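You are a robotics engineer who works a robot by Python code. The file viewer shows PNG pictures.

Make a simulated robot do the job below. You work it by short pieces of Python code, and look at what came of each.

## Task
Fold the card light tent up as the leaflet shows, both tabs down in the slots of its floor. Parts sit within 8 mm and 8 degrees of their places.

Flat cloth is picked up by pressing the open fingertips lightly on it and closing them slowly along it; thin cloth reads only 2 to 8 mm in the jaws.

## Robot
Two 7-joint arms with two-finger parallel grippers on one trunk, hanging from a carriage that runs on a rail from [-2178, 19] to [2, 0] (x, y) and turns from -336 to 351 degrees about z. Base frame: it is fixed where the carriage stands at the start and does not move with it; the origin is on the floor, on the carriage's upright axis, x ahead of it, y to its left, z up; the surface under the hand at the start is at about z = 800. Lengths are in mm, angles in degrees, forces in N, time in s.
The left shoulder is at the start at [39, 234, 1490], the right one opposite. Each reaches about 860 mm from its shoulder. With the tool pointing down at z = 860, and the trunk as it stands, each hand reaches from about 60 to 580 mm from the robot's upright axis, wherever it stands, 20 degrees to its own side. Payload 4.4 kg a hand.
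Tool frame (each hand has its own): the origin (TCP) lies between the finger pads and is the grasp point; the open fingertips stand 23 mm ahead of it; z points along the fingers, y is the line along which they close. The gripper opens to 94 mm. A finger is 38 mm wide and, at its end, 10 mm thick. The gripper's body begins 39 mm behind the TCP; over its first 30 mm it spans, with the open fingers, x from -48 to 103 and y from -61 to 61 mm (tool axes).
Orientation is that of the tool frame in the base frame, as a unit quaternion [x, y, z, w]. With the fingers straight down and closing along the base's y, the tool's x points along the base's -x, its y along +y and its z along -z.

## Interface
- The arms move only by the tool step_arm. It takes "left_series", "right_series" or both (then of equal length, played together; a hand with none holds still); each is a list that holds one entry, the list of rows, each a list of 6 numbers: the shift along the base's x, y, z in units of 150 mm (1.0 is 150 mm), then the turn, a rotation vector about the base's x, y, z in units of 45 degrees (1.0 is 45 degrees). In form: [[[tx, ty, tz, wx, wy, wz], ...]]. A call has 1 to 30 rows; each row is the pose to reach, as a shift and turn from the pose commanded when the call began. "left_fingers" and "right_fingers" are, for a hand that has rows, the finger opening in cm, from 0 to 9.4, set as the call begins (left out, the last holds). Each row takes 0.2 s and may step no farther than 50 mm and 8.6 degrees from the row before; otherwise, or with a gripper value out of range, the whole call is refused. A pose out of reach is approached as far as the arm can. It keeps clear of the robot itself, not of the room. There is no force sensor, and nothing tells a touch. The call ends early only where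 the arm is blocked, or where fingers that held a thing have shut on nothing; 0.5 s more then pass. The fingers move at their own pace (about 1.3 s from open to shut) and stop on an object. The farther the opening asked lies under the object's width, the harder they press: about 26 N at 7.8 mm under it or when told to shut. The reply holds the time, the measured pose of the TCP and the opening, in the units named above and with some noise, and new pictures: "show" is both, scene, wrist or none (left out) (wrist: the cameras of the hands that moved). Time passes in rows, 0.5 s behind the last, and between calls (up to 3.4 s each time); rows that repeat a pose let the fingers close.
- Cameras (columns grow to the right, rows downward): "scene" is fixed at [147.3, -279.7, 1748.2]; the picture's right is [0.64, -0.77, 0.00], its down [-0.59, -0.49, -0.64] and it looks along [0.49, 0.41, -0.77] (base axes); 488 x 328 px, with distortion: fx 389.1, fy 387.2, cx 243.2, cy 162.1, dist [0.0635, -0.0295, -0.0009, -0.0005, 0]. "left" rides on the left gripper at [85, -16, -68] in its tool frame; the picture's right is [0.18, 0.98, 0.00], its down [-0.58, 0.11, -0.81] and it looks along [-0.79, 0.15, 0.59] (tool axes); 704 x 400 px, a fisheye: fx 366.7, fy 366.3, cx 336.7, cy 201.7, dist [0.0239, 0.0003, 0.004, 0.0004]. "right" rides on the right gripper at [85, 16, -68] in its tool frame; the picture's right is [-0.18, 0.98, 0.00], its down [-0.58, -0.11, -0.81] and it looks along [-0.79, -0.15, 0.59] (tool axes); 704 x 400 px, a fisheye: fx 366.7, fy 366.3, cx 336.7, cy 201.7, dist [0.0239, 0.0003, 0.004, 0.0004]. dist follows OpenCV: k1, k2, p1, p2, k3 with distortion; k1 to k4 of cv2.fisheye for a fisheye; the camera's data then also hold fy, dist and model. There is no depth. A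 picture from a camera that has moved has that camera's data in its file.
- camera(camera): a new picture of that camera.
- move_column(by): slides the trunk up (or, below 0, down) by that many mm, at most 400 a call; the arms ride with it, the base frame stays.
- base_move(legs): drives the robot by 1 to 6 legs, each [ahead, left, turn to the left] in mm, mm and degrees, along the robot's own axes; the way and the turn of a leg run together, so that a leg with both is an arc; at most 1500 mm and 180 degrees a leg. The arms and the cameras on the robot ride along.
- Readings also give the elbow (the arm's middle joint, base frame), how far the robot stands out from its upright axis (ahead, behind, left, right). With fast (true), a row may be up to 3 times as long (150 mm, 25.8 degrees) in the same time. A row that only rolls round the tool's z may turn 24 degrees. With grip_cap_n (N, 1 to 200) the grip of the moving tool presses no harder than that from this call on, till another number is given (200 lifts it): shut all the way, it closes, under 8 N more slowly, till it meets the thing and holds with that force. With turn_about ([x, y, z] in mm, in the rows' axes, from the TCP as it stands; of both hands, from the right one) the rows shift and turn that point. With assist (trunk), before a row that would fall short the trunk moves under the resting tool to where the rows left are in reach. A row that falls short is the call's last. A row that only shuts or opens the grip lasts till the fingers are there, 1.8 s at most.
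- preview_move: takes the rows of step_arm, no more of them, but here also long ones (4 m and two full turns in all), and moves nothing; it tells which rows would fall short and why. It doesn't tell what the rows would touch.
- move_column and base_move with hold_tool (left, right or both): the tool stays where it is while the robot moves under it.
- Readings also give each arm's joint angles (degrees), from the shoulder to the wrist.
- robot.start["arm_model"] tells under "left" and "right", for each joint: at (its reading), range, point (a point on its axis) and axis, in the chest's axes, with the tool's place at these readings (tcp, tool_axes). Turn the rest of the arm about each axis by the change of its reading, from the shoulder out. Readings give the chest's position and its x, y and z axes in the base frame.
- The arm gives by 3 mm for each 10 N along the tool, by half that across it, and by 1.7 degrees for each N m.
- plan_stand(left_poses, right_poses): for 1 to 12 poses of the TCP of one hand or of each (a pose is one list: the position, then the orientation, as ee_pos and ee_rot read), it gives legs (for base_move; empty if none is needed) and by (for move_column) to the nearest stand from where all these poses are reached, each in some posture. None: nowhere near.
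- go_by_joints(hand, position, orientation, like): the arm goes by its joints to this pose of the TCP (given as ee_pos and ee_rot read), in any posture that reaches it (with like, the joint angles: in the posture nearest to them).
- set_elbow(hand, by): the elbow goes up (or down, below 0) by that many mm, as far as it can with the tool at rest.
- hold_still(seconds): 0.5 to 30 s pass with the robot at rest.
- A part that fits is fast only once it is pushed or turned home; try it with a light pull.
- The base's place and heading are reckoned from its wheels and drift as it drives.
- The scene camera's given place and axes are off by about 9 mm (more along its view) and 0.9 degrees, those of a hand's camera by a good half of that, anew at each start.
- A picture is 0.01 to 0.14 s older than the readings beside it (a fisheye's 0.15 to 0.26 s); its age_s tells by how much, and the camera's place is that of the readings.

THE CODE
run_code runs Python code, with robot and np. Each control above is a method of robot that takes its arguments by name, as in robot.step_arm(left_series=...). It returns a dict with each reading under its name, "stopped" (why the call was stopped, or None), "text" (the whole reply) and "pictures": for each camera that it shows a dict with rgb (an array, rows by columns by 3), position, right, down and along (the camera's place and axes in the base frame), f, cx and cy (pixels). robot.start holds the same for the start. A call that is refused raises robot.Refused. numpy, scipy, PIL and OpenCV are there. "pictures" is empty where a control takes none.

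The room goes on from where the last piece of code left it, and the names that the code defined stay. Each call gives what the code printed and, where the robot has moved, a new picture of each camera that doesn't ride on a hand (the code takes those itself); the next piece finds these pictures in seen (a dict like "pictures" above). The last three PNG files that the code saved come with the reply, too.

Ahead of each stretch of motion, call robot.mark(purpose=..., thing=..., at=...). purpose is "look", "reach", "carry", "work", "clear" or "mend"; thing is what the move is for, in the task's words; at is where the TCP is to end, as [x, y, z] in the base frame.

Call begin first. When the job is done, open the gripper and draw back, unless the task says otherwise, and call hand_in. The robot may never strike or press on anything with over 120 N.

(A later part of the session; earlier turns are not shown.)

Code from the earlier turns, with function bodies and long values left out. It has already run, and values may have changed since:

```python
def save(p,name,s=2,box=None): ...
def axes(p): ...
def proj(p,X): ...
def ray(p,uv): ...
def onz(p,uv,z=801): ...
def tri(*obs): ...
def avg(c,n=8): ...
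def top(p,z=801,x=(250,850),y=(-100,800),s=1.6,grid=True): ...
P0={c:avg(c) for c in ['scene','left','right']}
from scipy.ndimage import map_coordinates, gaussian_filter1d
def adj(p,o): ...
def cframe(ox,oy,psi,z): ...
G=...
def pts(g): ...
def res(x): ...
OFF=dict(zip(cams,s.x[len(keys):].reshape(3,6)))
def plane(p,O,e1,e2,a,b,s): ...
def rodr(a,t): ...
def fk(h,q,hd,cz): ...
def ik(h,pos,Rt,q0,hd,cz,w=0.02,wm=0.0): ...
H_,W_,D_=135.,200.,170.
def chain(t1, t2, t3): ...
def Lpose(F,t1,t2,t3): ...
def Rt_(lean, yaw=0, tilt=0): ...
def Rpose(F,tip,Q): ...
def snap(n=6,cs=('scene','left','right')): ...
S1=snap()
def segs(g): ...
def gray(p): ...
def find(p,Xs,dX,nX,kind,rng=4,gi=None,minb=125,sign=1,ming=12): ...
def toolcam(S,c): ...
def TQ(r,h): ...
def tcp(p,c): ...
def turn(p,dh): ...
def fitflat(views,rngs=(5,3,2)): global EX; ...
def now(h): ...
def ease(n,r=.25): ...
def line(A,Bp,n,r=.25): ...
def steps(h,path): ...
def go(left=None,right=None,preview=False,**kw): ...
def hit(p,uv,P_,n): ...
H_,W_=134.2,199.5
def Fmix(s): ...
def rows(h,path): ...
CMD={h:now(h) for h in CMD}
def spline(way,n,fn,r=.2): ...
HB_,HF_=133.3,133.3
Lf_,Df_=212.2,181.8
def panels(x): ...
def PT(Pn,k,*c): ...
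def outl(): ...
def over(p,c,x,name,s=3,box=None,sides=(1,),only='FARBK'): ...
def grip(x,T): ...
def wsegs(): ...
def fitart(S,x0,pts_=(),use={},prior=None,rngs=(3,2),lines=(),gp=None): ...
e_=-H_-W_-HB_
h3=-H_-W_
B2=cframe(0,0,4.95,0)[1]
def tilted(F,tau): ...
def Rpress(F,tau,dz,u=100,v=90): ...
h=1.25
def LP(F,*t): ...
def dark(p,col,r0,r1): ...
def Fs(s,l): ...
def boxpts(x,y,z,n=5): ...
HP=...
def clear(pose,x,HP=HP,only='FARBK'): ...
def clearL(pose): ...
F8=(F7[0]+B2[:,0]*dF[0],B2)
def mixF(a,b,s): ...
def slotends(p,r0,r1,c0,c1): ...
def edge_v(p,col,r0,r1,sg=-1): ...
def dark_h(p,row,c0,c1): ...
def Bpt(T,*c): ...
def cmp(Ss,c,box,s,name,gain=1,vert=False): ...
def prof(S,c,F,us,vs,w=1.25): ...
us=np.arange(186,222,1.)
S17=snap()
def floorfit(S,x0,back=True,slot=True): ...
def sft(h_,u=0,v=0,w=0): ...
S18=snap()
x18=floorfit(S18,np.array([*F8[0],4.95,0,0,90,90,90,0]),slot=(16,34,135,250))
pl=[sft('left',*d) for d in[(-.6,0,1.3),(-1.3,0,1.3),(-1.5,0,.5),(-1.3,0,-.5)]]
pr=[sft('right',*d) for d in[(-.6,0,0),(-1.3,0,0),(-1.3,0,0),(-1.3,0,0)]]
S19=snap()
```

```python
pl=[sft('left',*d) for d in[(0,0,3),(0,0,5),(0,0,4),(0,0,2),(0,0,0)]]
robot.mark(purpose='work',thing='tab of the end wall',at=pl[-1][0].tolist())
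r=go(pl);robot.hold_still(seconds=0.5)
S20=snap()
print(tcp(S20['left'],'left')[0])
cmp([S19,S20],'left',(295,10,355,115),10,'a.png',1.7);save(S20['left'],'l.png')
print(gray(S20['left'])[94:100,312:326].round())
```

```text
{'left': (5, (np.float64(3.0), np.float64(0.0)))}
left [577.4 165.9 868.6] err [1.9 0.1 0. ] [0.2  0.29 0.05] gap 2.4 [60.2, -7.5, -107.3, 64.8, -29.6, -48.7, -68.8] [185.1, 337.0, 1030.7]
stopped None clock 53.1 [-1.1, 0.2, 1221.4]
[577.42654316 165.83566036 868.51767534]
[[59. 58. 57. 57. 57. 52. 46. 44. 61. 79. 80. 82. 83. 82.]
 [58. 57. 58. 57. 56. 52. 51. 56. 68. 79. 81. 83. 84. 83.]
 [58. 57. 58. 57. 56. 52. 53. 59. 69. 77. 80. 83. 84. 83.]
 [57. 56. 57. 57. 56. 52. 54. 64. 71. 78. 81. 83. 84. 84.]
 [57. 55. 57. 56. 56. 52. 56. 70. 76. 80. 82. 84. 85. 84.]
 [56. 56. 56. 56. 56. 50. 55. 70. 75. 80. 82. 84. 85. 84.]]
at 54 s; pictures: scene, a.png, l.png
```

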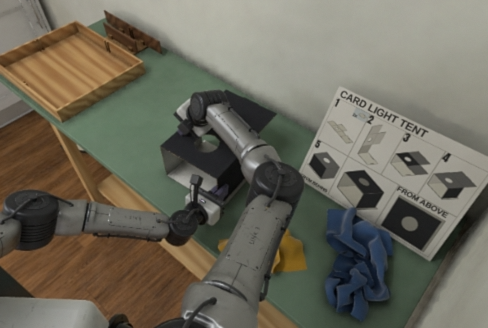

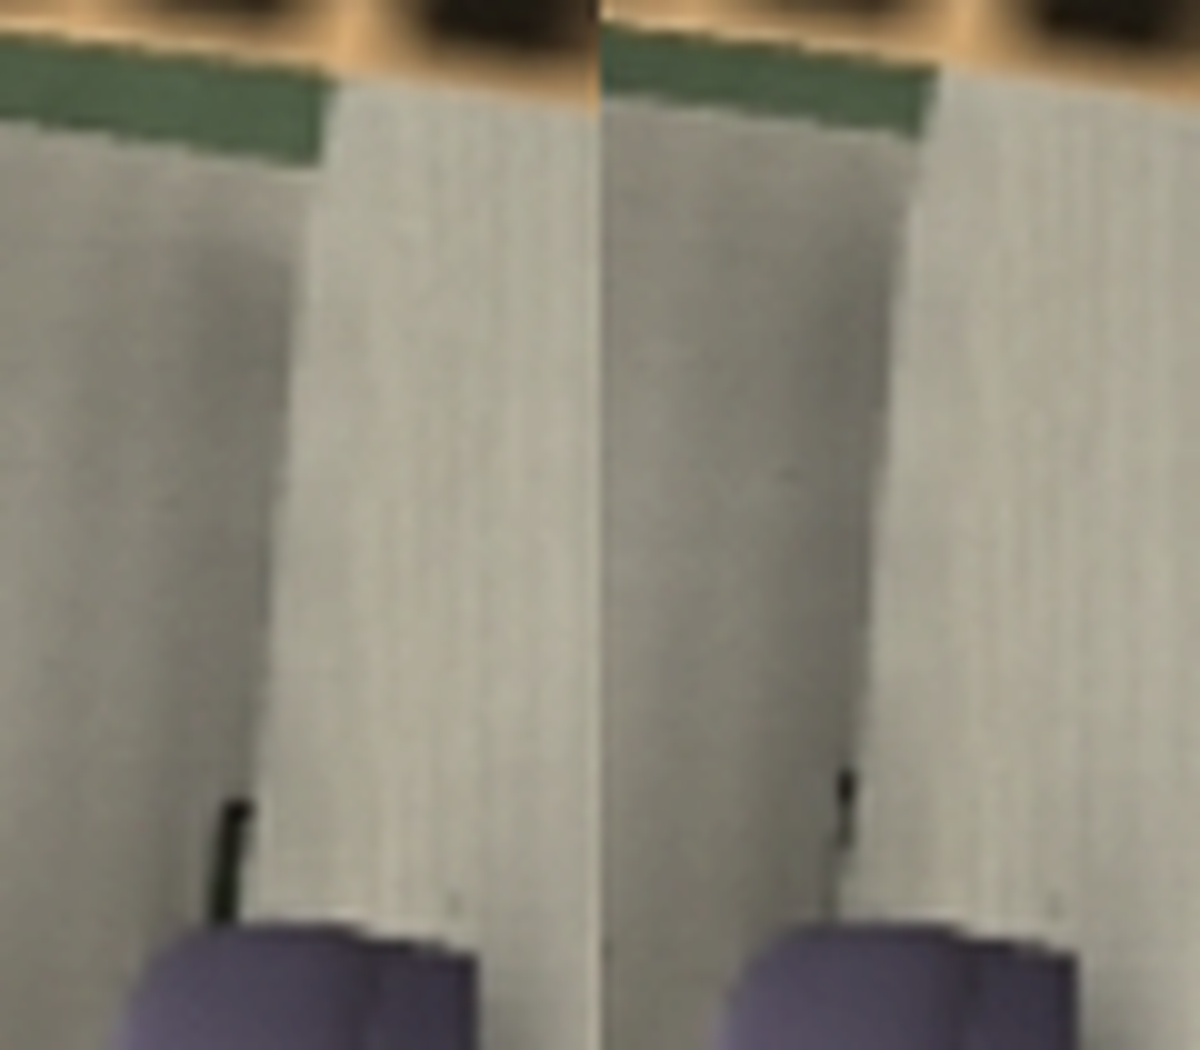

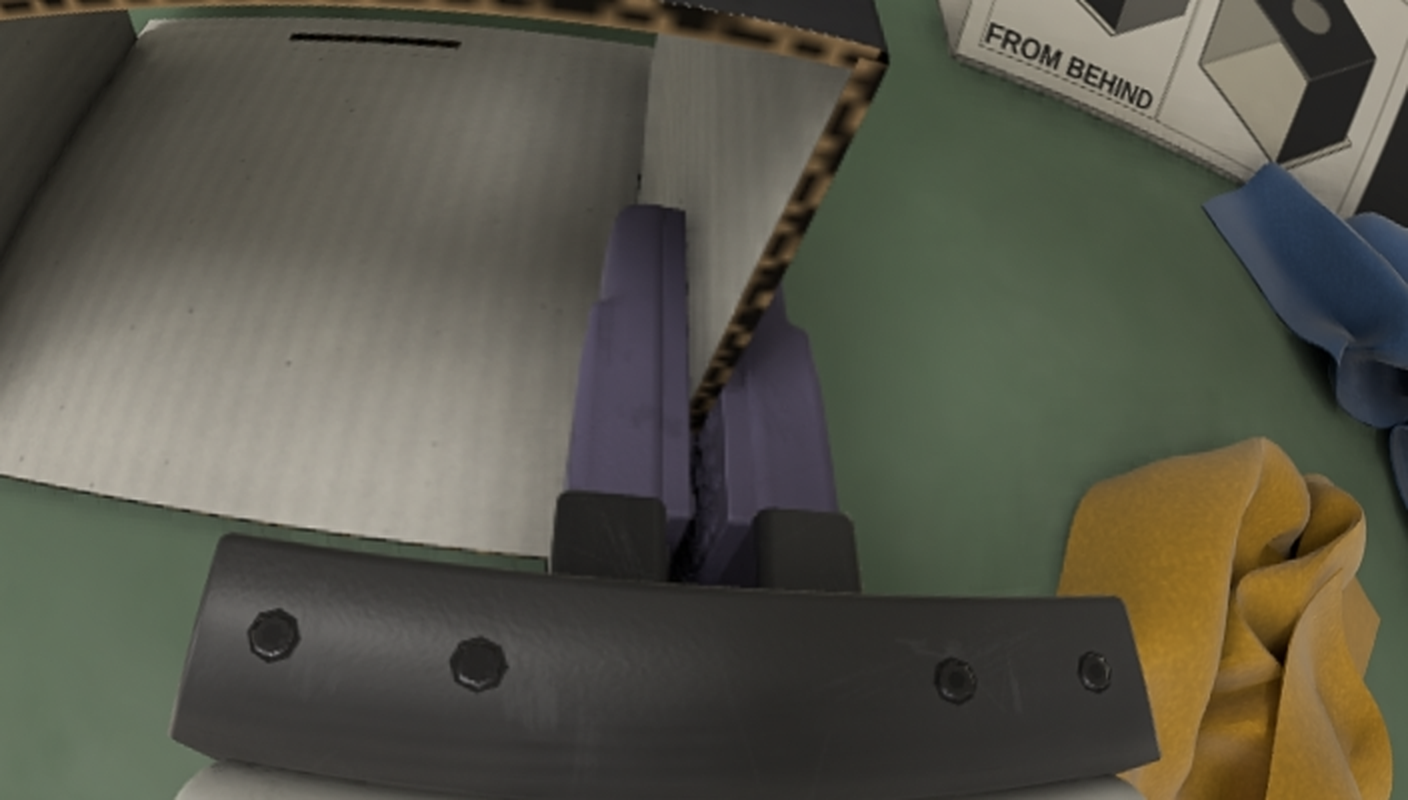

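```python
cc=np.array([-18.5,7,22.])
def Rflap(phi,off=0,r_=52,u=181,lean=38,tilt=None):
    f=np.radians(phi);tilt=-10+16*min(phi/80,1) if tilt is None else tilt;Q=Rt_(lean,0,tilt)
    c=np.array([u,170+r_*np.cos(f)+(1.25+off)*np.sin(f),H_-r_*np.sin(f)+(1.25+off)*np.cos(f)])
    return F8[0]+B2@(c-Q@cc),B2@Q
print(Rt_(38,0,6)[:,2])
A=CMD['right'];Bp=Rflap(0,6)
pr=line(A,Bp,8,.3);ss=ease(8,.3)
pr=[(p+[0,0,22*np.sin(np.pi*s)**.5 if s<.999 else 0],Q) for (p,Q),s in zip(pr,ss)]
pr=[(A[0]+[0,0,7],A[1])]+pr
phis=ease(11,.25)*80;pr+=[Rflap(f) for f in phis];ph=np.r_[np.zeros(9),phis]
q=np.array([72.8,22.9,-78.0,59.1,89.8,-54.1,-118.4]);HB2=HP[250:]
for p_,f in zip(pr+[Rflap(90)],np.r_[ph,90]):
    q,e=ik('right',*p_,q,37.2,1222);xx=[*F8[0],4.95,0,0,90,90,90,f]
    print(round(f),clear(p_,xx,HP[:250],only='RBK'),clear(p_,xx,HB2,only='RBK'),clearL(p_),q.round(),round(e),fk('right',q,37.2,1222)[2][3].round())
go(None,pr+[Rflap(86),Rflap(92)],preview=True)
```

```text
[-0.61566148 -0.08236955 -0.78369395]
0 {'R': 3, 'B': 146, 'K': 66} {'R': 27, 'B': 100, 'K': 51} 262 [  73.   23.  -78.   60.   90.  -55. -118.] 0 [ 519.  -49. 1126.]
0 {'R': 5, 'B': 138, 'K': 57} {'R': 30, 'B': 94, 'K': 54} 251 [  73.   24.  -78.   60.   90.  -55. -119.] 0 [ 521.  -55. 1128.]
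0 {'R': 13, 'B': 123, 'K': 40} {'R': 37, 'B': 82, 'K': 49} 229 [  74.   26.  -77.   60.   91.  -55. -122.] 0 [ 526.  -69. 1131.]
0 {'R': 19, 'B': 105, 'K': 25} {'R': 41, 'B': 64, 'K': 45} 200 [  74.   29.  -76.   59.   92.  -56. -126.] 0 [ 530.  -85. 1134.]
0 {'R': 21, 'B': 85, 'K': 24} {'R': 43, 'B': 49, 'K': 46} 169 [  74.   31.  -74.   57.   94.  -56. -131.] 0 [ 533.  -97. 1135.]
0 {'R': 21, 'B': 64, 'K': 21} {'R': 42, 'B': 43, 'K': 43} 137 [  73.   32.  -73.   54.   95.  -56. -137.] 0 [ 535. -107. 1135.]
0 {'R': 29, 'B': 48, 'K': 18} {'R': 49, 'B': 49, 'K': 47} 105 [  73.   33.  -71.   49.   97.  -56. -144.] 0 [ 535. -112. 1134.]
0 {'R': 44, 'B': 49, 'K': 12} {'R': 53, 'B': 53, 'K': 52} 79 [  72.   33.  -70.   44.   99.  -57. -150.] 0 [ 535. -112. 1133.]
0 {'R': 51, 'B': 52, 'K': 3} {'R': 52, 'B': 52, 'K': 49} 66 [  72.   32.  -69.   41.  100.  -57. -154.] 0 [ 534. -108. 1129.]
3 {'R': 50, 'B': 50, 'K': 0} {'R': 46, 'B': 46, 'K': 44} 64 [  71.   31.  -69.   39.  100.  -57. -155.] 0 [ 532. -103. 1126.]
9 {'R': 49, 'B': 49, 'K': 0} {'R': 42, 'B': 42, 'K': 41} 63 [  71.   30.  -68.   37.  101.  -58. -157.] 0 [ 530.  -96. 1124.]
18 {'R': 47, 'B': 47, 'K': 0} {'R': 37, 'B': 37, 'K': 36} 61 [  71.   29.  -68.   33.  102.  -59. -158.] 0 [ 528.  -87. 1122.]
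27 {'R': 44, 'B': 44, 'K': 0} {'R': 32, 'B': 32, 'K': 32} 60 [  71.   27.  -67.   30.  103.  -60. -160.] 0 [ 526.  -79. 1120.]
36 {'R': 40, 'B': 41, 'K': 0} {'R': 26, 'B': 27, 'K': 26} 60 [  71.   26.  -67.   28.  104.  -62. -161.] 0 [ 523.  -73. 1118.]
44 {'R': 36, 'B': 36, 'K': 0} {'R': 21, 'B': 21, 'K': 21} 59 [  70.   26.  -67.   27.  105.  -63. -161.] 0 [ 522.  -69. 1116.]
53 {'R': 32, 'B': 31, 'K': 0} {'R': 17, 'B': 17, 'K': 17} 59 [  70.   25.  -66.   26.  105.  -64. -160.] 0 [ 521.  -68. 1113.]
62 {'R': 26, 'B': 25, 'K': 0} {'R': 15, 'B': 14, 'K': 15} 59 [  69.   26.  -66.   27.  106.  -65. -159.] 0 [ 520.  -70. 1110.]
71 {'R': 21, 'B': 18, 'K': 0} {'R': 12, 'B': 13, 'K': 13} 58 [  69.   26.  -66.   28.  106.  -65. -158.] 0 [ 520.  -74. 1106.]
77 {'R': 16, 'B': 13, 'K': 0} {'R': 10, 'B': 11, 'K': 11} 58 [  68.   27.  -66.   30.  106.  -66. -157.] 0 [ 520.  -78. 1104.]
80 {'R': 15, 'B': 11, 'K': 0} {'R': 10, 'B': 10, 'K': 11} 58 [  68.   27.  -66.   30.  106.  -66. -156.] 0 [ 520.  -80. 1103.]
90 {'R': 6, 'B': 2, 'K': 0} {'R': 8, 'B': 8, 'K': 9} 58 [  67.   30.  -67.   37.  106.  -64. -152.] 0 [ 522.  -98. 1098.]
{'right': (22, (np.float64(35.9), np.float64(1.8)))}
every row is in reach
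at 54 s; pictures: scene
```

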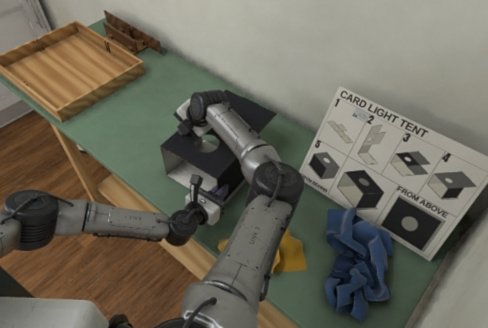

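```python
robot.mark(purpose='work',thing='back flap of the card light tent',at=pr[-1][0].tolist())
r=go(None,pr);robot.hold_still(seconds=0.5)
S21=snap();x21=np.array([*F8[0],4.95,0,0,90,90,90,80])
print(tcp(S21['left'],'left')[0])
save(S21['left'],'l.png');save(np.clip(S21['right']['rgb']*1.3,0,255).astype(np.uint8),'a.png');over(S21['right'],'right',x21,'r.png',2,only='FK')
```

```text
{'right': (20, (np.float64(35.9), np.float64(1.8)))}
right [766.8 193.4 906.3] err [ 1.5 -0.2  0.4] [ 0.24 -0.06  0.05] gap 0.0 [67.4, 26.2, -63.0, 29.2, 103.8, -66.9, -156.7] [518.7, -73.3, 1102.3]
stopped None clock 58.0 [-0.4, 0.0, 1222.1]
[575.5308147  166.12382746 867.60097464]
at 59 s; pictures: scene, l.png, a.png, r.png
```

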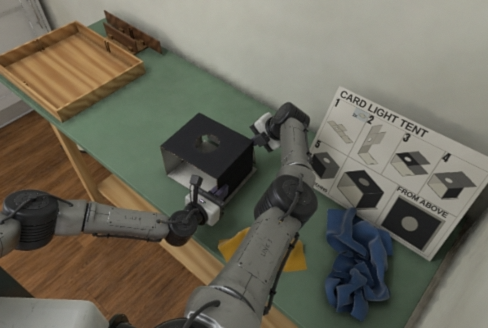

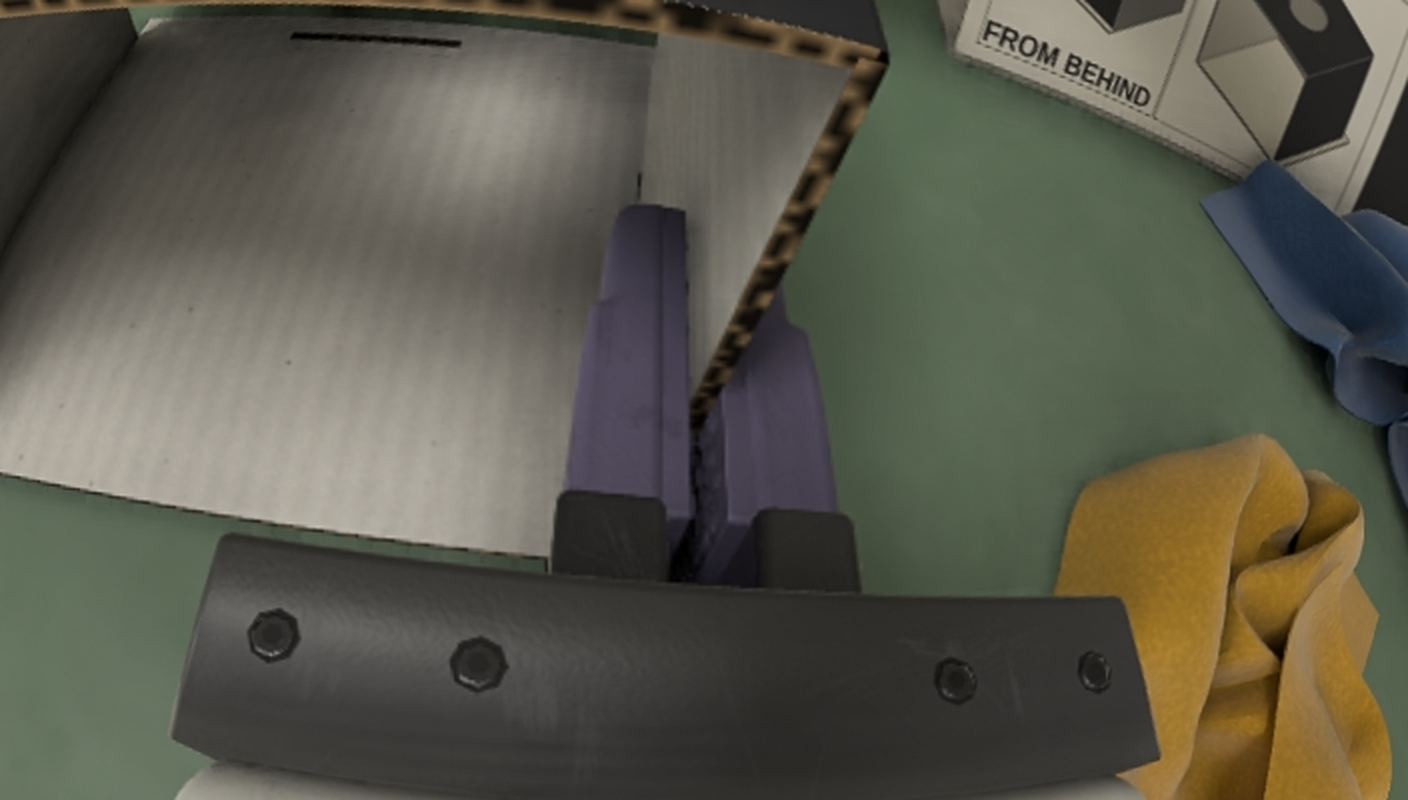

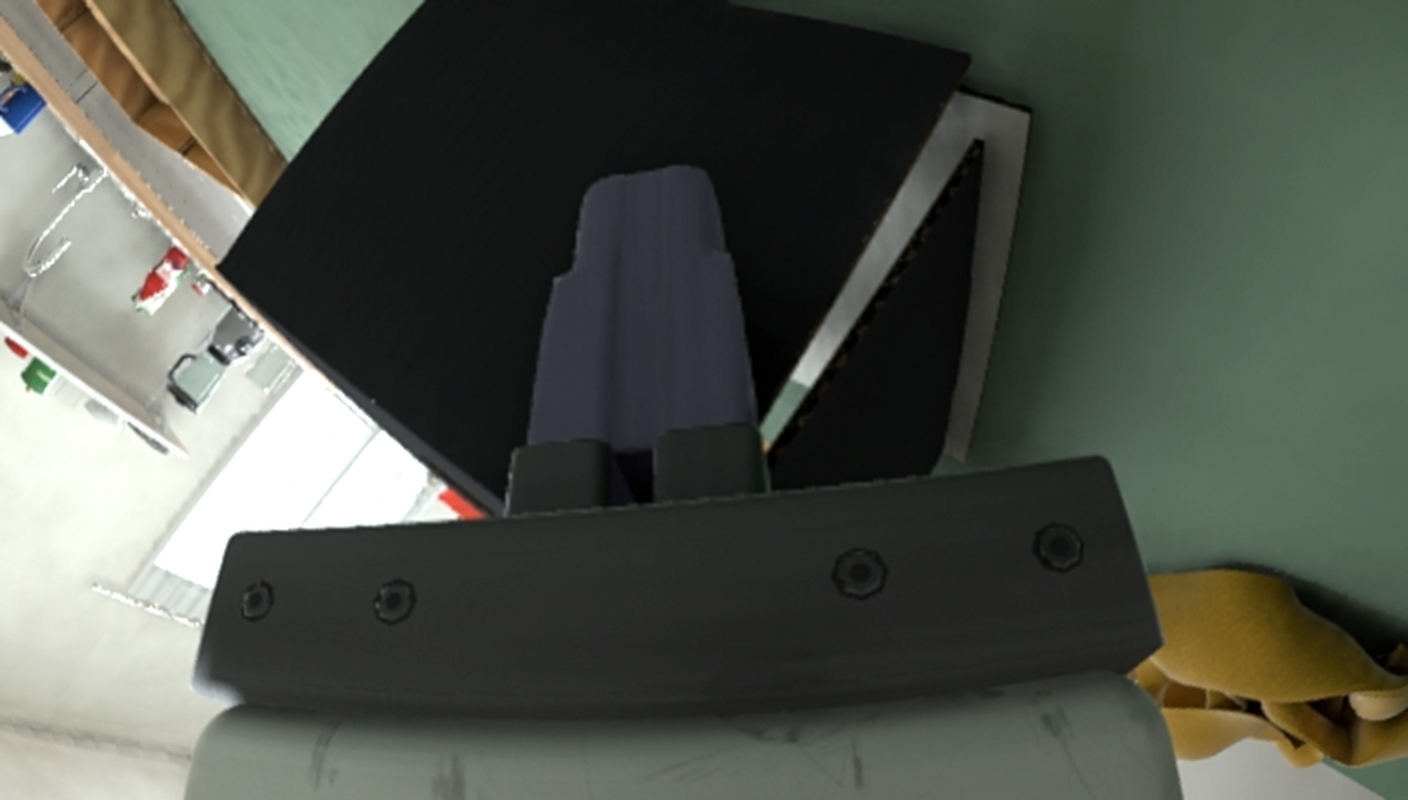

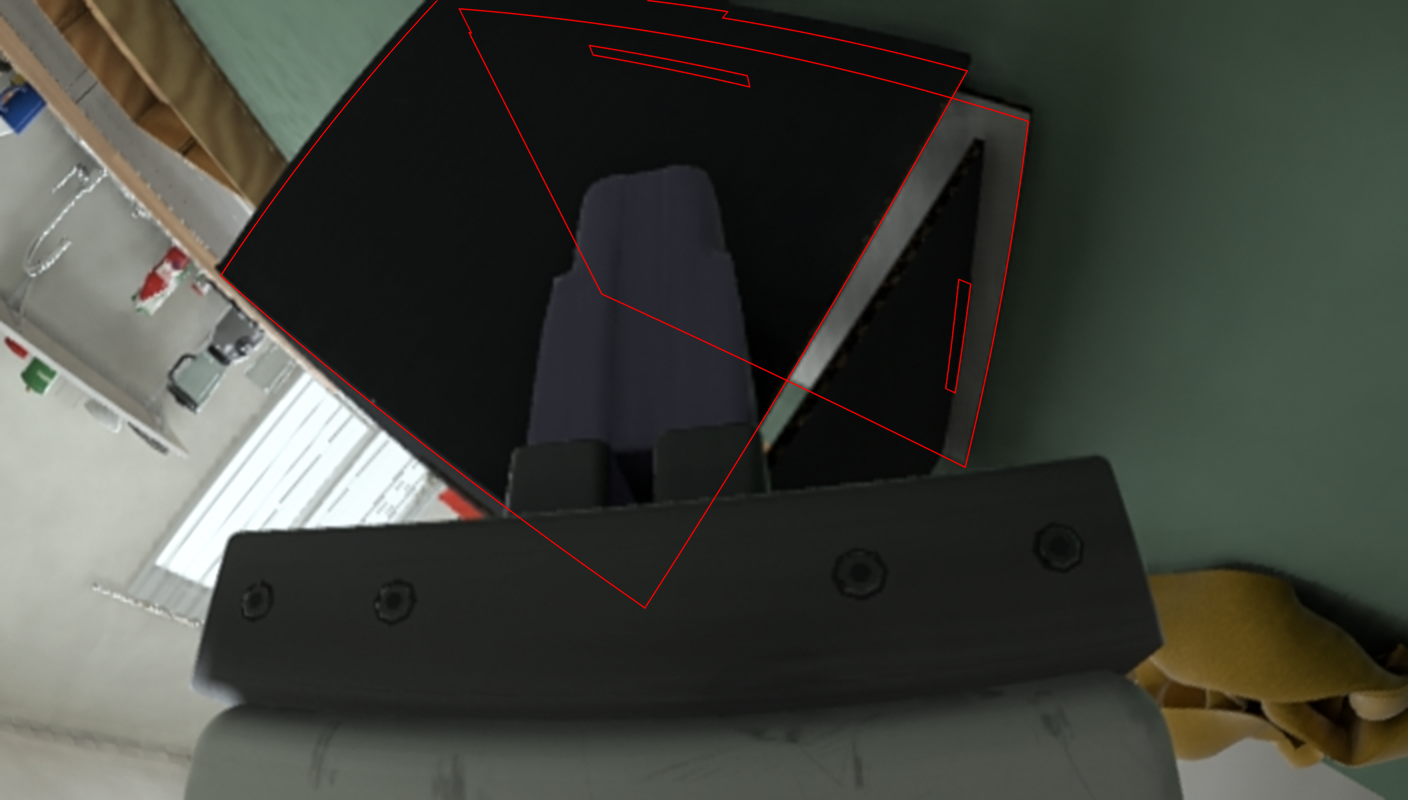

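```python
Lhome=CMD['left'];R80=CMD['right']
ds=[2,5.5,9,11]
pl=[sft('left',0,0,d) for d in ds];pr=[sft('right',0,0,.82*d) for d in ds]
robot.mark(purpose='work',thing='tab of the back flap',at=pl[-1][0].tolist())
r=go(pl,pr);robot.hold_still(seconds=0.5)
S22=snap()
print(tcp(S22['left'],'left')[0])
save(S22['left'],'l.png');save(np.clip(S22['right']['rgb']*1.3,0,255).astype(np.uint8),'a.png')
```

```text
{'left': (4, (np.float64(3.5), np.float64(0.0))), 'right': (4, (np.float64(2.9), np.float64(0.0)))}
left [574.4 166.7 878. ] err [-1.2  1.  -1.6] [-0.15  0.5   0.19] gap 2.4 [61.3, -6.6, -106.7, 67.5, -27.5, -49.6, -70.5] [188.0, 345.1, 1035.1]
right [766.1 193.9 915.4] err [0.9 0.4 0.5] [ 0.16 -0.2   0.18] gap 0.0 [68.7, 27.5, -67.2, 31.3, 107.2, -66.0, -155.4] [521.0, -80.5, 1108.2]
stopped None clock 59.7 [-0.8, -0.2, 1221.9]
[574.34978318 166.59820241 878.1604815 ]
at 60 s; pictures: scene, l.png, a.png
```

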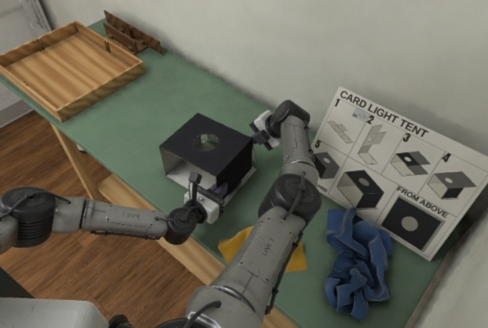

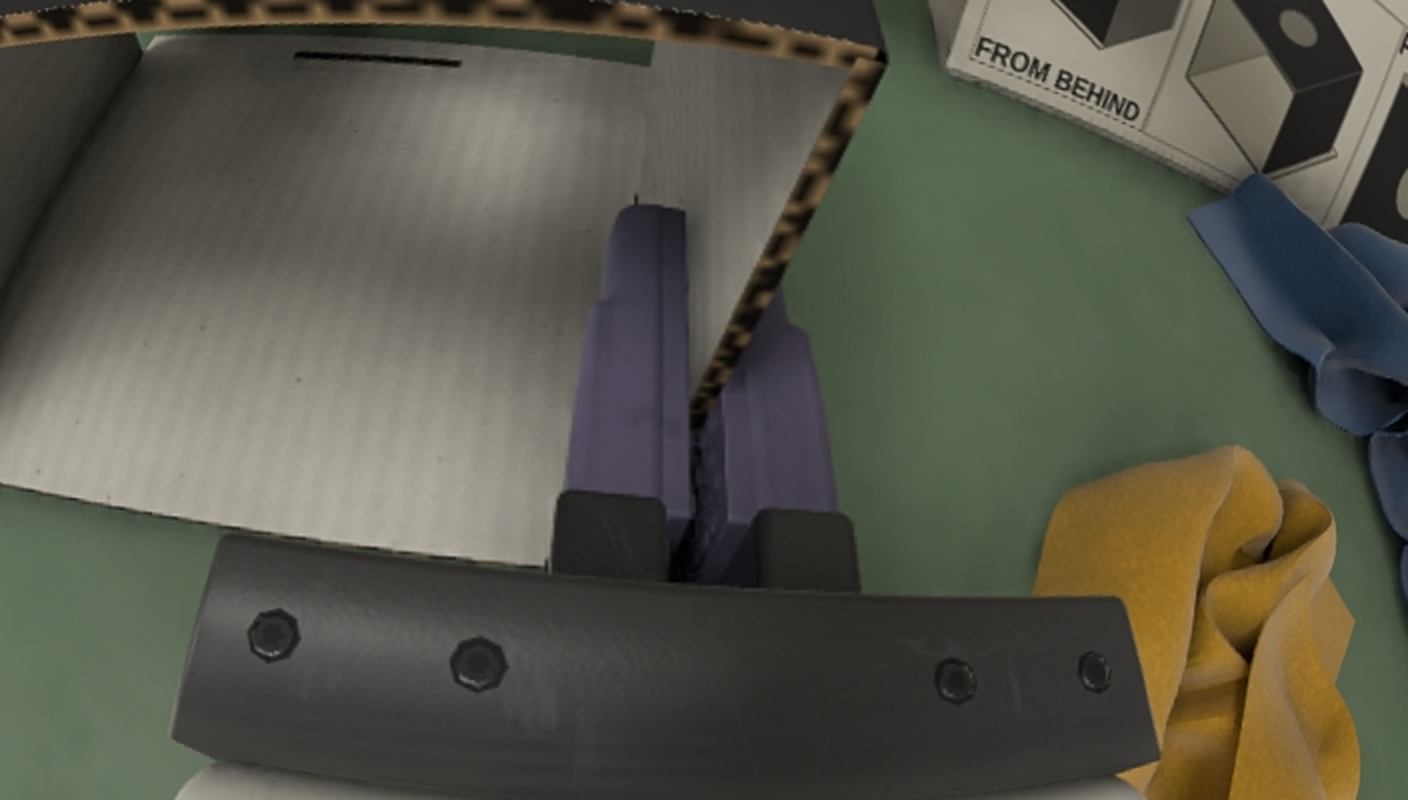

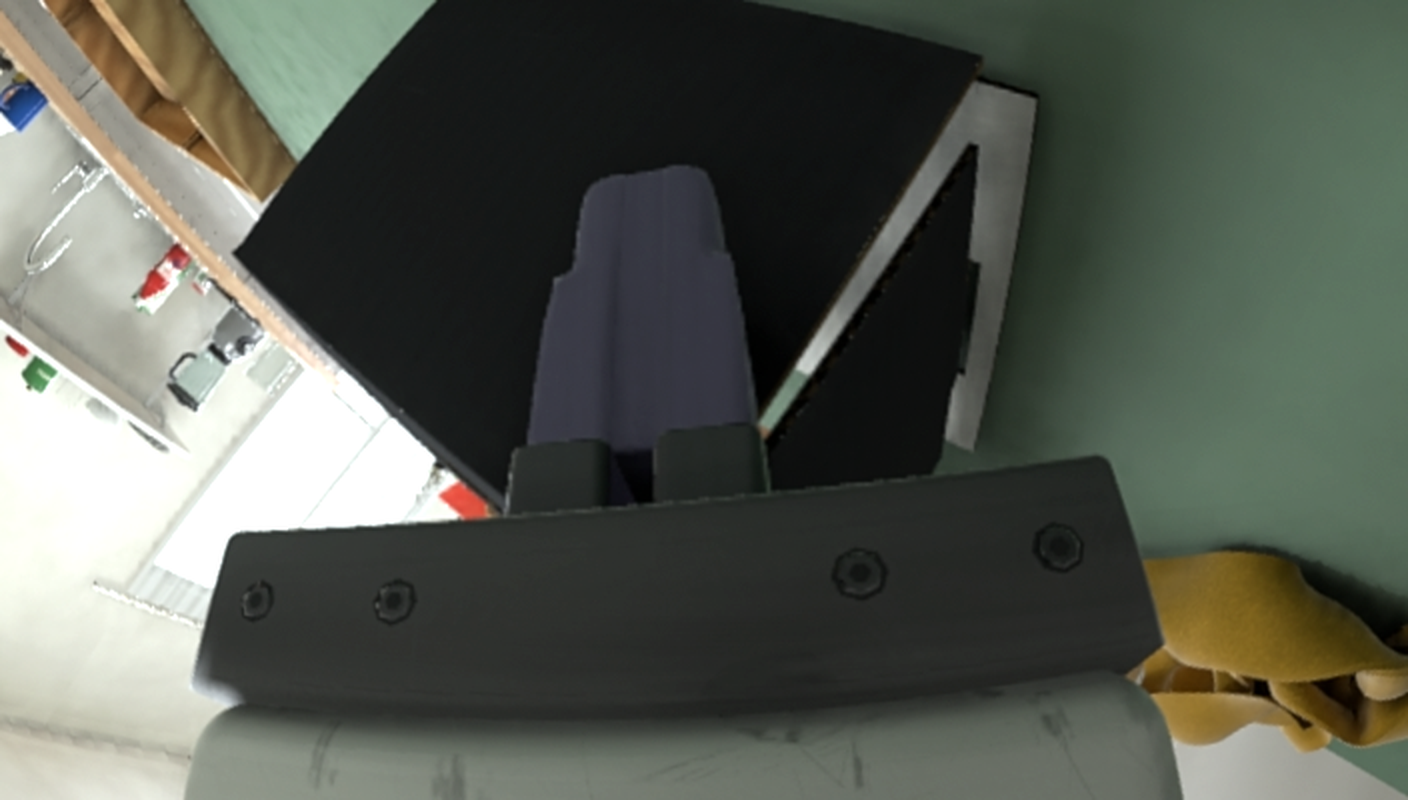

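```python
xx=np.array([*F8[0],4.95,0,0,90,87.5,92.5,80])
x22=floorfit(S22,xx,slot=(23,40,135,250))
fbk=h3+2.5;fek=D_+HF_
pp=[('right','F',(Lf_,Df_,h),(518.3,49)),('right','F',(Lf_,0,h),(486,224)),('right','B',(e_,D_,-h),(488.7,72)),('right','K',(fbk,fek,-h),(489.3,26.8)),('right','R',(-H_+1,D_,-h),(116,127))]
x22r=fitart(S22,xx,pp,{},prior=[10,10,2,1,.4,.4,1,2,2,10]);Pn=panels(x22r)
print([(Pn['F'][1].T@(PT(Pn,*a)-Pn['F'][0])).round(1) for a in[('B',e_,D_,0),('K',-H_-71,fek+2.6,0),('K',-H_-129,fek+2.6,0)]])
cmp([S21,S22],'right',(440,10,540,130),7,'a.png',2.2)
```

```text
[147.09  27.02 229.58  31.77]
left F (68.7, 170, 1.25) [ 0.1 -0.2]
left F (131.7, 170, 1.25) [-0.1 -0.1]
line left F (0, 0, 1.25) (212.2, 0, 1.25) -0.0
line left F (0, 0, 1.25) (212.2, 0, 1.25) -0.1
line left F (0, 0, 1.25) (212.2, 0, 1.25) 0.2
line left F (0, 0, 1.25) (212.2, 0, 1.25) -0.1
line left F (0, 181.8, 1.25) (212.2, 181.8, 1.25) -0.0
line left F (0, 181.8, 1.25) (212.2, 181.8, 1.25) -0.2
x [546.9 364.7 802.9   5.2  -0.   -0.   90.   87.5  92.5  80. ]
sd [0.7 1.2 1.5 0.3 0.4 0.4 1.  1.  1.  1. ]
[199.9  -0.7  10.9]
[200.   84.2  10.2]
[200.1 169.2   9.4]
right F (212.2, 181.8, 1.25) [-0.6  0.4]
right F (212.2, 0, 1.25) [0.6 0. ]
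right B (-467.0, 170.0, -1.25) [-0.  -0.1]
right K (-331.2, 303.3, -1.25) [ 0.3 -0. ]
right R (-133.2, 170.0, -1.25) [-0.3 -0.3]
x [ 5.460e+02  3.648e+02  8.024e+02  5.300e+00  2.000e-01 -0.000e+00
  8.930e+01  8.790e+01  9.180e+01  7.810e+01]
sd [1.  0.8 0.9 0.2 0.3 0.3 0.3 0.3 0.3 0.4]
[array([199.8, 170. ,  10.7]), array([ 75.7, 198.1,   4.8]), array([133.6, 198.1,   7.7])]
at 60 s; pictures: a.png
```

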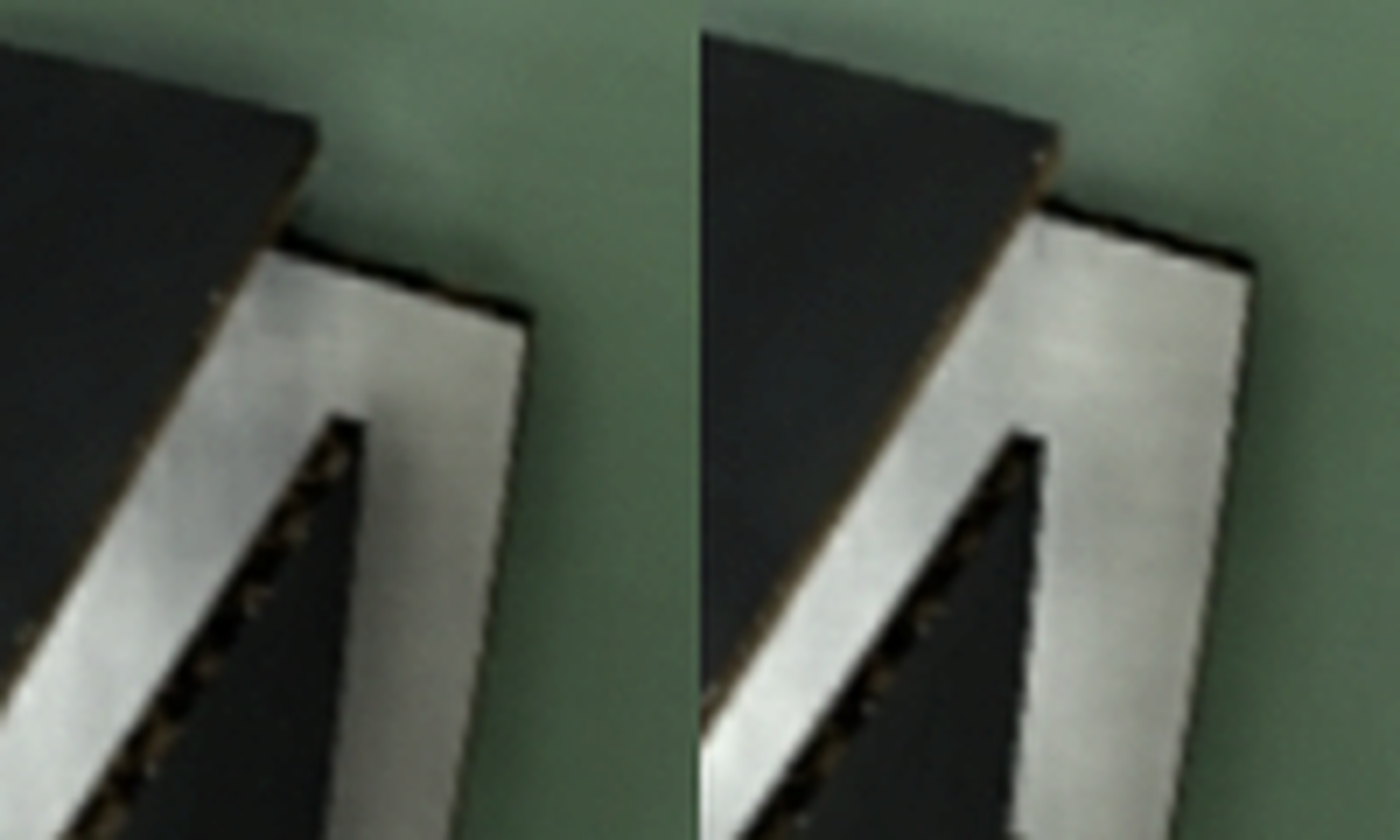

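```python
O,B=cframe(G['ox'],G['oy'],G['psi'],G['z'])
def profv(p,c,us_,vs_,O=O,B=B):
    q=adj(p,OFF[c]);U,V=np.meshgrid(us_,vs_);uv=proj(q,O+np.stack([U,V,0*U],-1)@B.T)
    return map_coordinates(p['rgb'][...,0].astype(float),[uv[...,1],uv[...,0]],order=3).mean(1)
vs=np.arange(160,190,.25)
for p,c,uu in[(S1['right'],'right',np.arange(75,125.)),(P0['right'],'right',np.arange(75,125.)),(P0['left'],'left',np.arange(75,115.))]:
    f=profv(p,c,uu,vs);d=np.gradient(f)
    g=profv(p,c,np.arange(-100,-20.),vs);k=profv(p,c,np.arange(-200,-145.),np.arange(155,185,.25))
    print('slot',vs[np.argmin(f[:60])],'floor edge',vs[70+np.argmin(d[70:])],'wall edge',vs[np.argmin(np.gradient(g))],'crease',155+.25*np.argmin(gaussian_filter1d(k,4)))
```

```text
slot 168.75 floor edge 180.5 wall edge 169.5 crease 168.0
slot 169.75 floor edge 182.25 wall edge 170.0 crease 155.0
slot 168.5 floor edge 180.75 wall edge 169.0 crease 167.75
at 60 s; pictures: none, as the robot has not moved
```

```python
def rotabout(pose,pt,deg,d=(0,0,0)):
    Q=rodr(B2[:,1],deg);return (pt+Q@(pose[0]-pt)+B2@np.array(d,float),Q@pose[1])
hp=Bpt(CMD['left'],0,0,0)
pl=[rotabout(CMD['left'],hp,-2.8*s,(0,0,1*s)) for s in(.3,.7,1,1,1)]
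pr=[sft('right',0,-8.3*s,-.2*s) for s in(.15,.4,.68,.9,1)]
robot.mark(purpose='work',thing='tab of the back flap',at=pr[-1][0].tolist())
r=go(pl,pr);robot.hold_still(seconds=0.5)
S23=snap()
def look(S):
    save(np.clip(S['left']['rgb'][0:115,40:360]*1.6,0,255).astype(np.uint8),'l.png',4.5)
    save((255*(S['right']['rgb'][0:240,190:550]/255.)**.6).astype(np.uint8),'a.png',4)
look(S23)
```

```text
{'left': (5, (np.float64(1.4), np.float64(1.1))), 'right': (5, (np.float64(2.3), np.float64(0.0)))}
left [574.  162.  879.1] err [-1.9 -0.4 -1.5] [-0.    0.17  0.24] gap 2.4 [60.6, -6.6, -105.8, 67.7, -28.4, -49.5, -68.5] [183.0, 342.6, 1031.7]
right [758.5 192.2 913.3] err [ 1.5 -0.6 -1.4] [ 0.12 -0.15  0.16] gap 0.0 [67.5, 29.7, -67.5, 36.8, 106.5, -64.7, -152.3] [521.8, -101.1, 1103.4]
stopped None clock 61.6 [-0.9, -0.2, 1221.9]
at 62 s; pictures: scene, l.png, a.png
```

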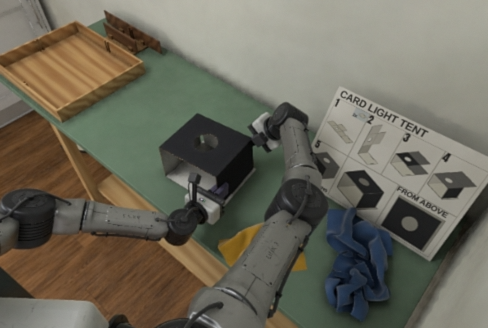

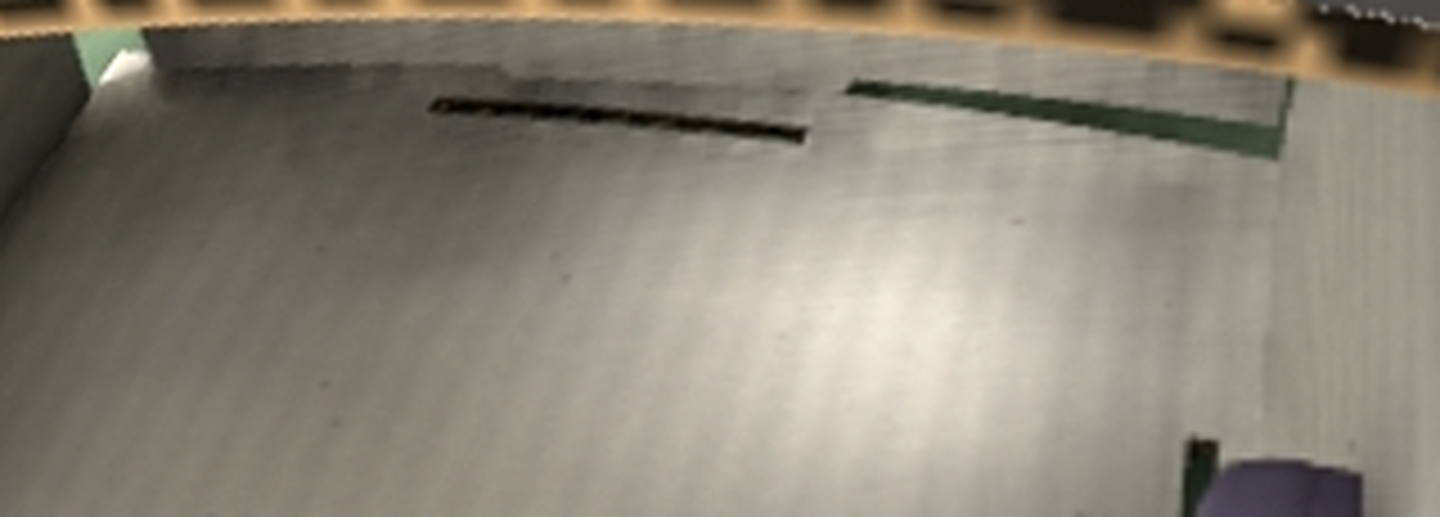

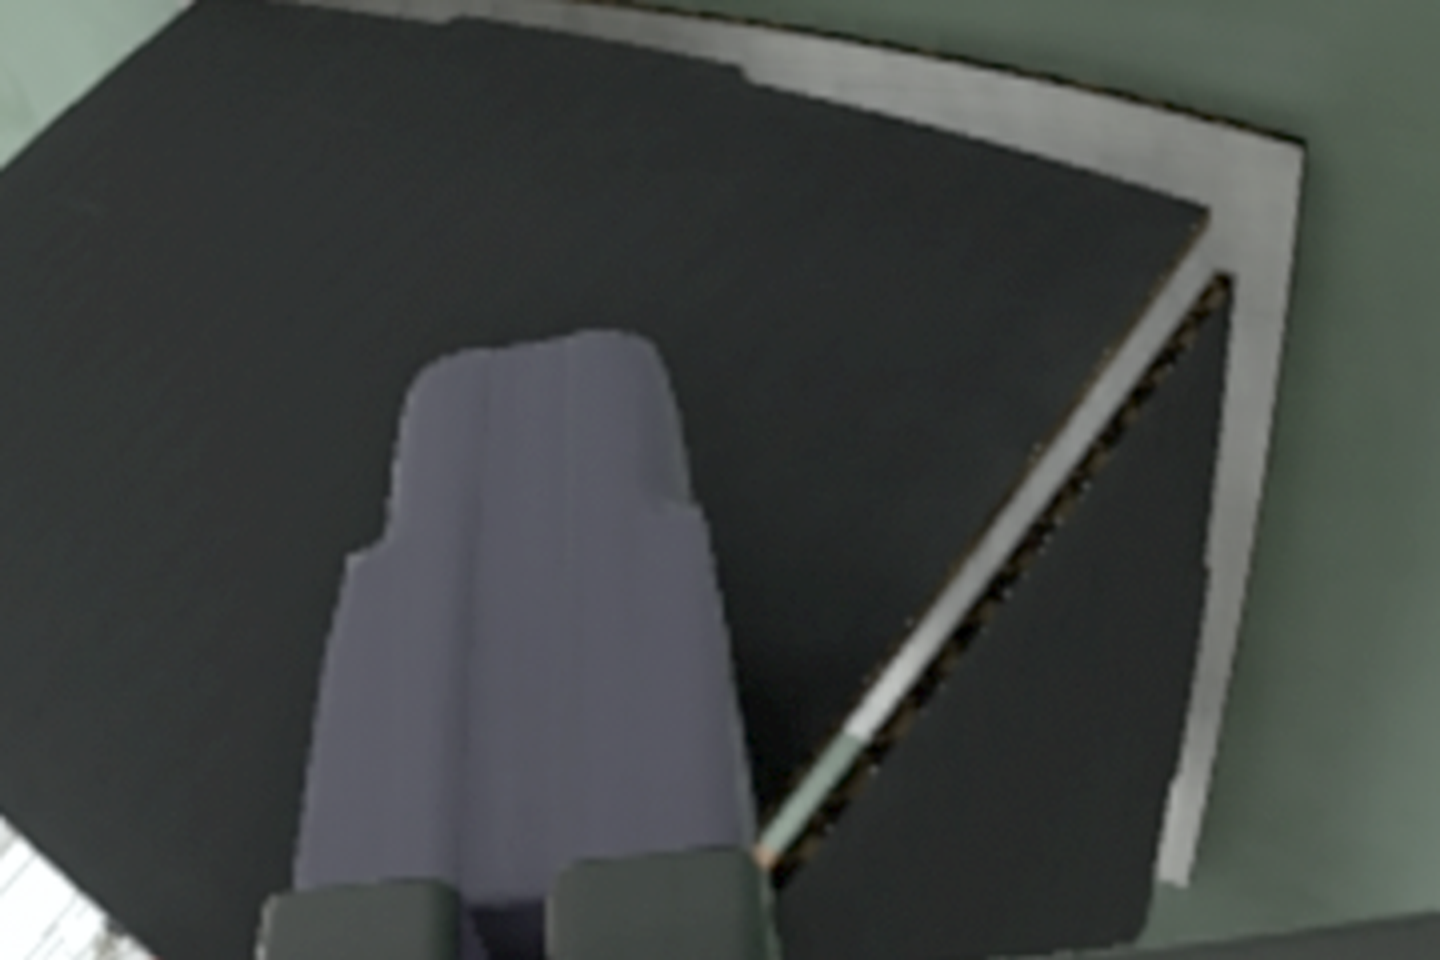

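```python
def rp(X,Y): return (190+(X+.5)/4-.5,(Y+.5)/4-.5)
def lp(X,Y): return (40+(X+.5)/4.5-.5,(Y+.5)/4.5-.5)
ta,tb=-H_-W_/2+29,-H_-W_/2-29
def rfit(S,x0,fc,ff,bc,kc,tr=None,tl=None):
    pp=[('right','F',(Lf_,Df_,h),rp(*fc)),('right','F',(Lf_,0,h),rp(*ff)),('right','B',(e_,D_,-h),rp(*bc)),('right','K',(fbk,fek,-h),rp(*kc))]
    if tr:pp.append(('right','K',(tb,fek+2.6,-h),rp(*tr)))
    if tl:pp.append(('right','K',(ta,fek+2.6,-h),rp(*tl)))
    q=adj(S['right'],OFF['right']);x1=fitart(S,x0,pp,{},prior=[10,10,2,1,.4,.4,.7,2,2,10]) if 0 else x0
    ll=[]
    for c in(360,420):
        r0=int(rp(*fc)[1]-{360:33,420:22}[c]);ll.append(('right','F',(0,Df_,h),(Lf_,Df_,h),edge_v(S['right'],c,max(r0-4,0),r0+5,1)))
    x=fitart(S,x0,pp,{},prior=[10,10,2,1,.4,.4,.7,2,2,10],lines=ll);Pn=panels(x)
    print([(Pn['F'][1].T@(PT(Pn,*a)-Pn['F'][0])).round(1) for a in[('B',e_,D_,0),('K',fbk,fek,0),('K',ta,fek+2.6,0),('K',tb,fek+2.6,0)]]);return x
x23=rfit(S23,np.r_[x22r[:6],89.5,87.5,89.5,87],(1303,149),(1187,885),(1233,273),(1210,208),(739,65),(455,15))
```

```text
right F (212.2, 181.8, 1.25) [ 0.2 -0.2]
right F (212.2, 0, 1.25) [0.  0.2]
right B (-467.0, 170.0, -1.25) [-0.   0.1]
right K (-331.2, 303.3, -1.25) [-0.7 -0.2]
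right K (-262.95, 305.90000000000003, -1.25) [1.2 0.6]
right K (-204.95, 305.90000000000003, -1.25) [-0.8 -0.5]
line right F (0, 181.8, 1.25) (212.2, 181.8, 1.25) 0.0
line right F (0, 181.8, 1.25) (212.2, 181.8, 1.25) -0.0
x [5.456e+02 3.643e+02 8.023e+02 5.600e+00 2.000e-01 1.000e-01 8.990e+01
 8.660e+01 9.000e+01 8.690e+01]
sd [1.  0.8 1.1 0.2 0.3 0.3 0.3 0.3 0.3 0.3]
[array([207. , 170. ,  13.4]), array([204.5, 177.3,  13.4]), array([ 78.7, 177.4,   3.1]), array([136.6, 177.4,   6.6])]
at 62 s; pictures: none, as the robot has not moved
```

```python
h2p=F8[0]+B2@[0,0,H_]
def lowerL(deg,d3=0,d=(0,0,0)):
    p=rotabout(CMD['left'],h2p,deg,d);return rotabout(p,Bpt(p,0,0,0),d3)
def lowerR(deg,dv): return sft('right',-.9*deg,dv,-3.15*deg)
ss=(.3,.65,.9,1)
pl=[lowerL(.8*s,-.3*s) for s in ss];pr=[lowerR(.8*s,-2.8*s) for s in ss]
robot.mark(purpose='work',thing='tab of the back flap',at=pr[-1][0].tolist())
r=go(pl,pr);robot.hold_still(seconds=0.5)
S24=snap();look(S24)
```

```text
{'left': (4, (np.float64(1.0), np.float64(0.2))), 'right': (4, (np.float64(1.3), np.float64(0.0)))}
left [574.4 161.3 876. ] err [-1.4 -1.5 -1.8] [ 0.24 -0.04  0.17] gap 2.4 [60.4, -6.9, -106.0, 66.9, -29.2, -49.3, -68.4] [188.9, 340.3, 1030.7]
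right [753.4 192.6 912.7] err [-0.8 -0.7  0.5] [ 0.16 -0.29  0.11] gap 0.0 [67.0, 30.5, -67.5, 38.7, 106.2, -64.1, -151.4] [524.1, -103.7, 1101.1]
stopped None clock 63.1 [-0.8, -0.2, 1221.9]
at 64 s; pictures: scene, l.png, a.png
```

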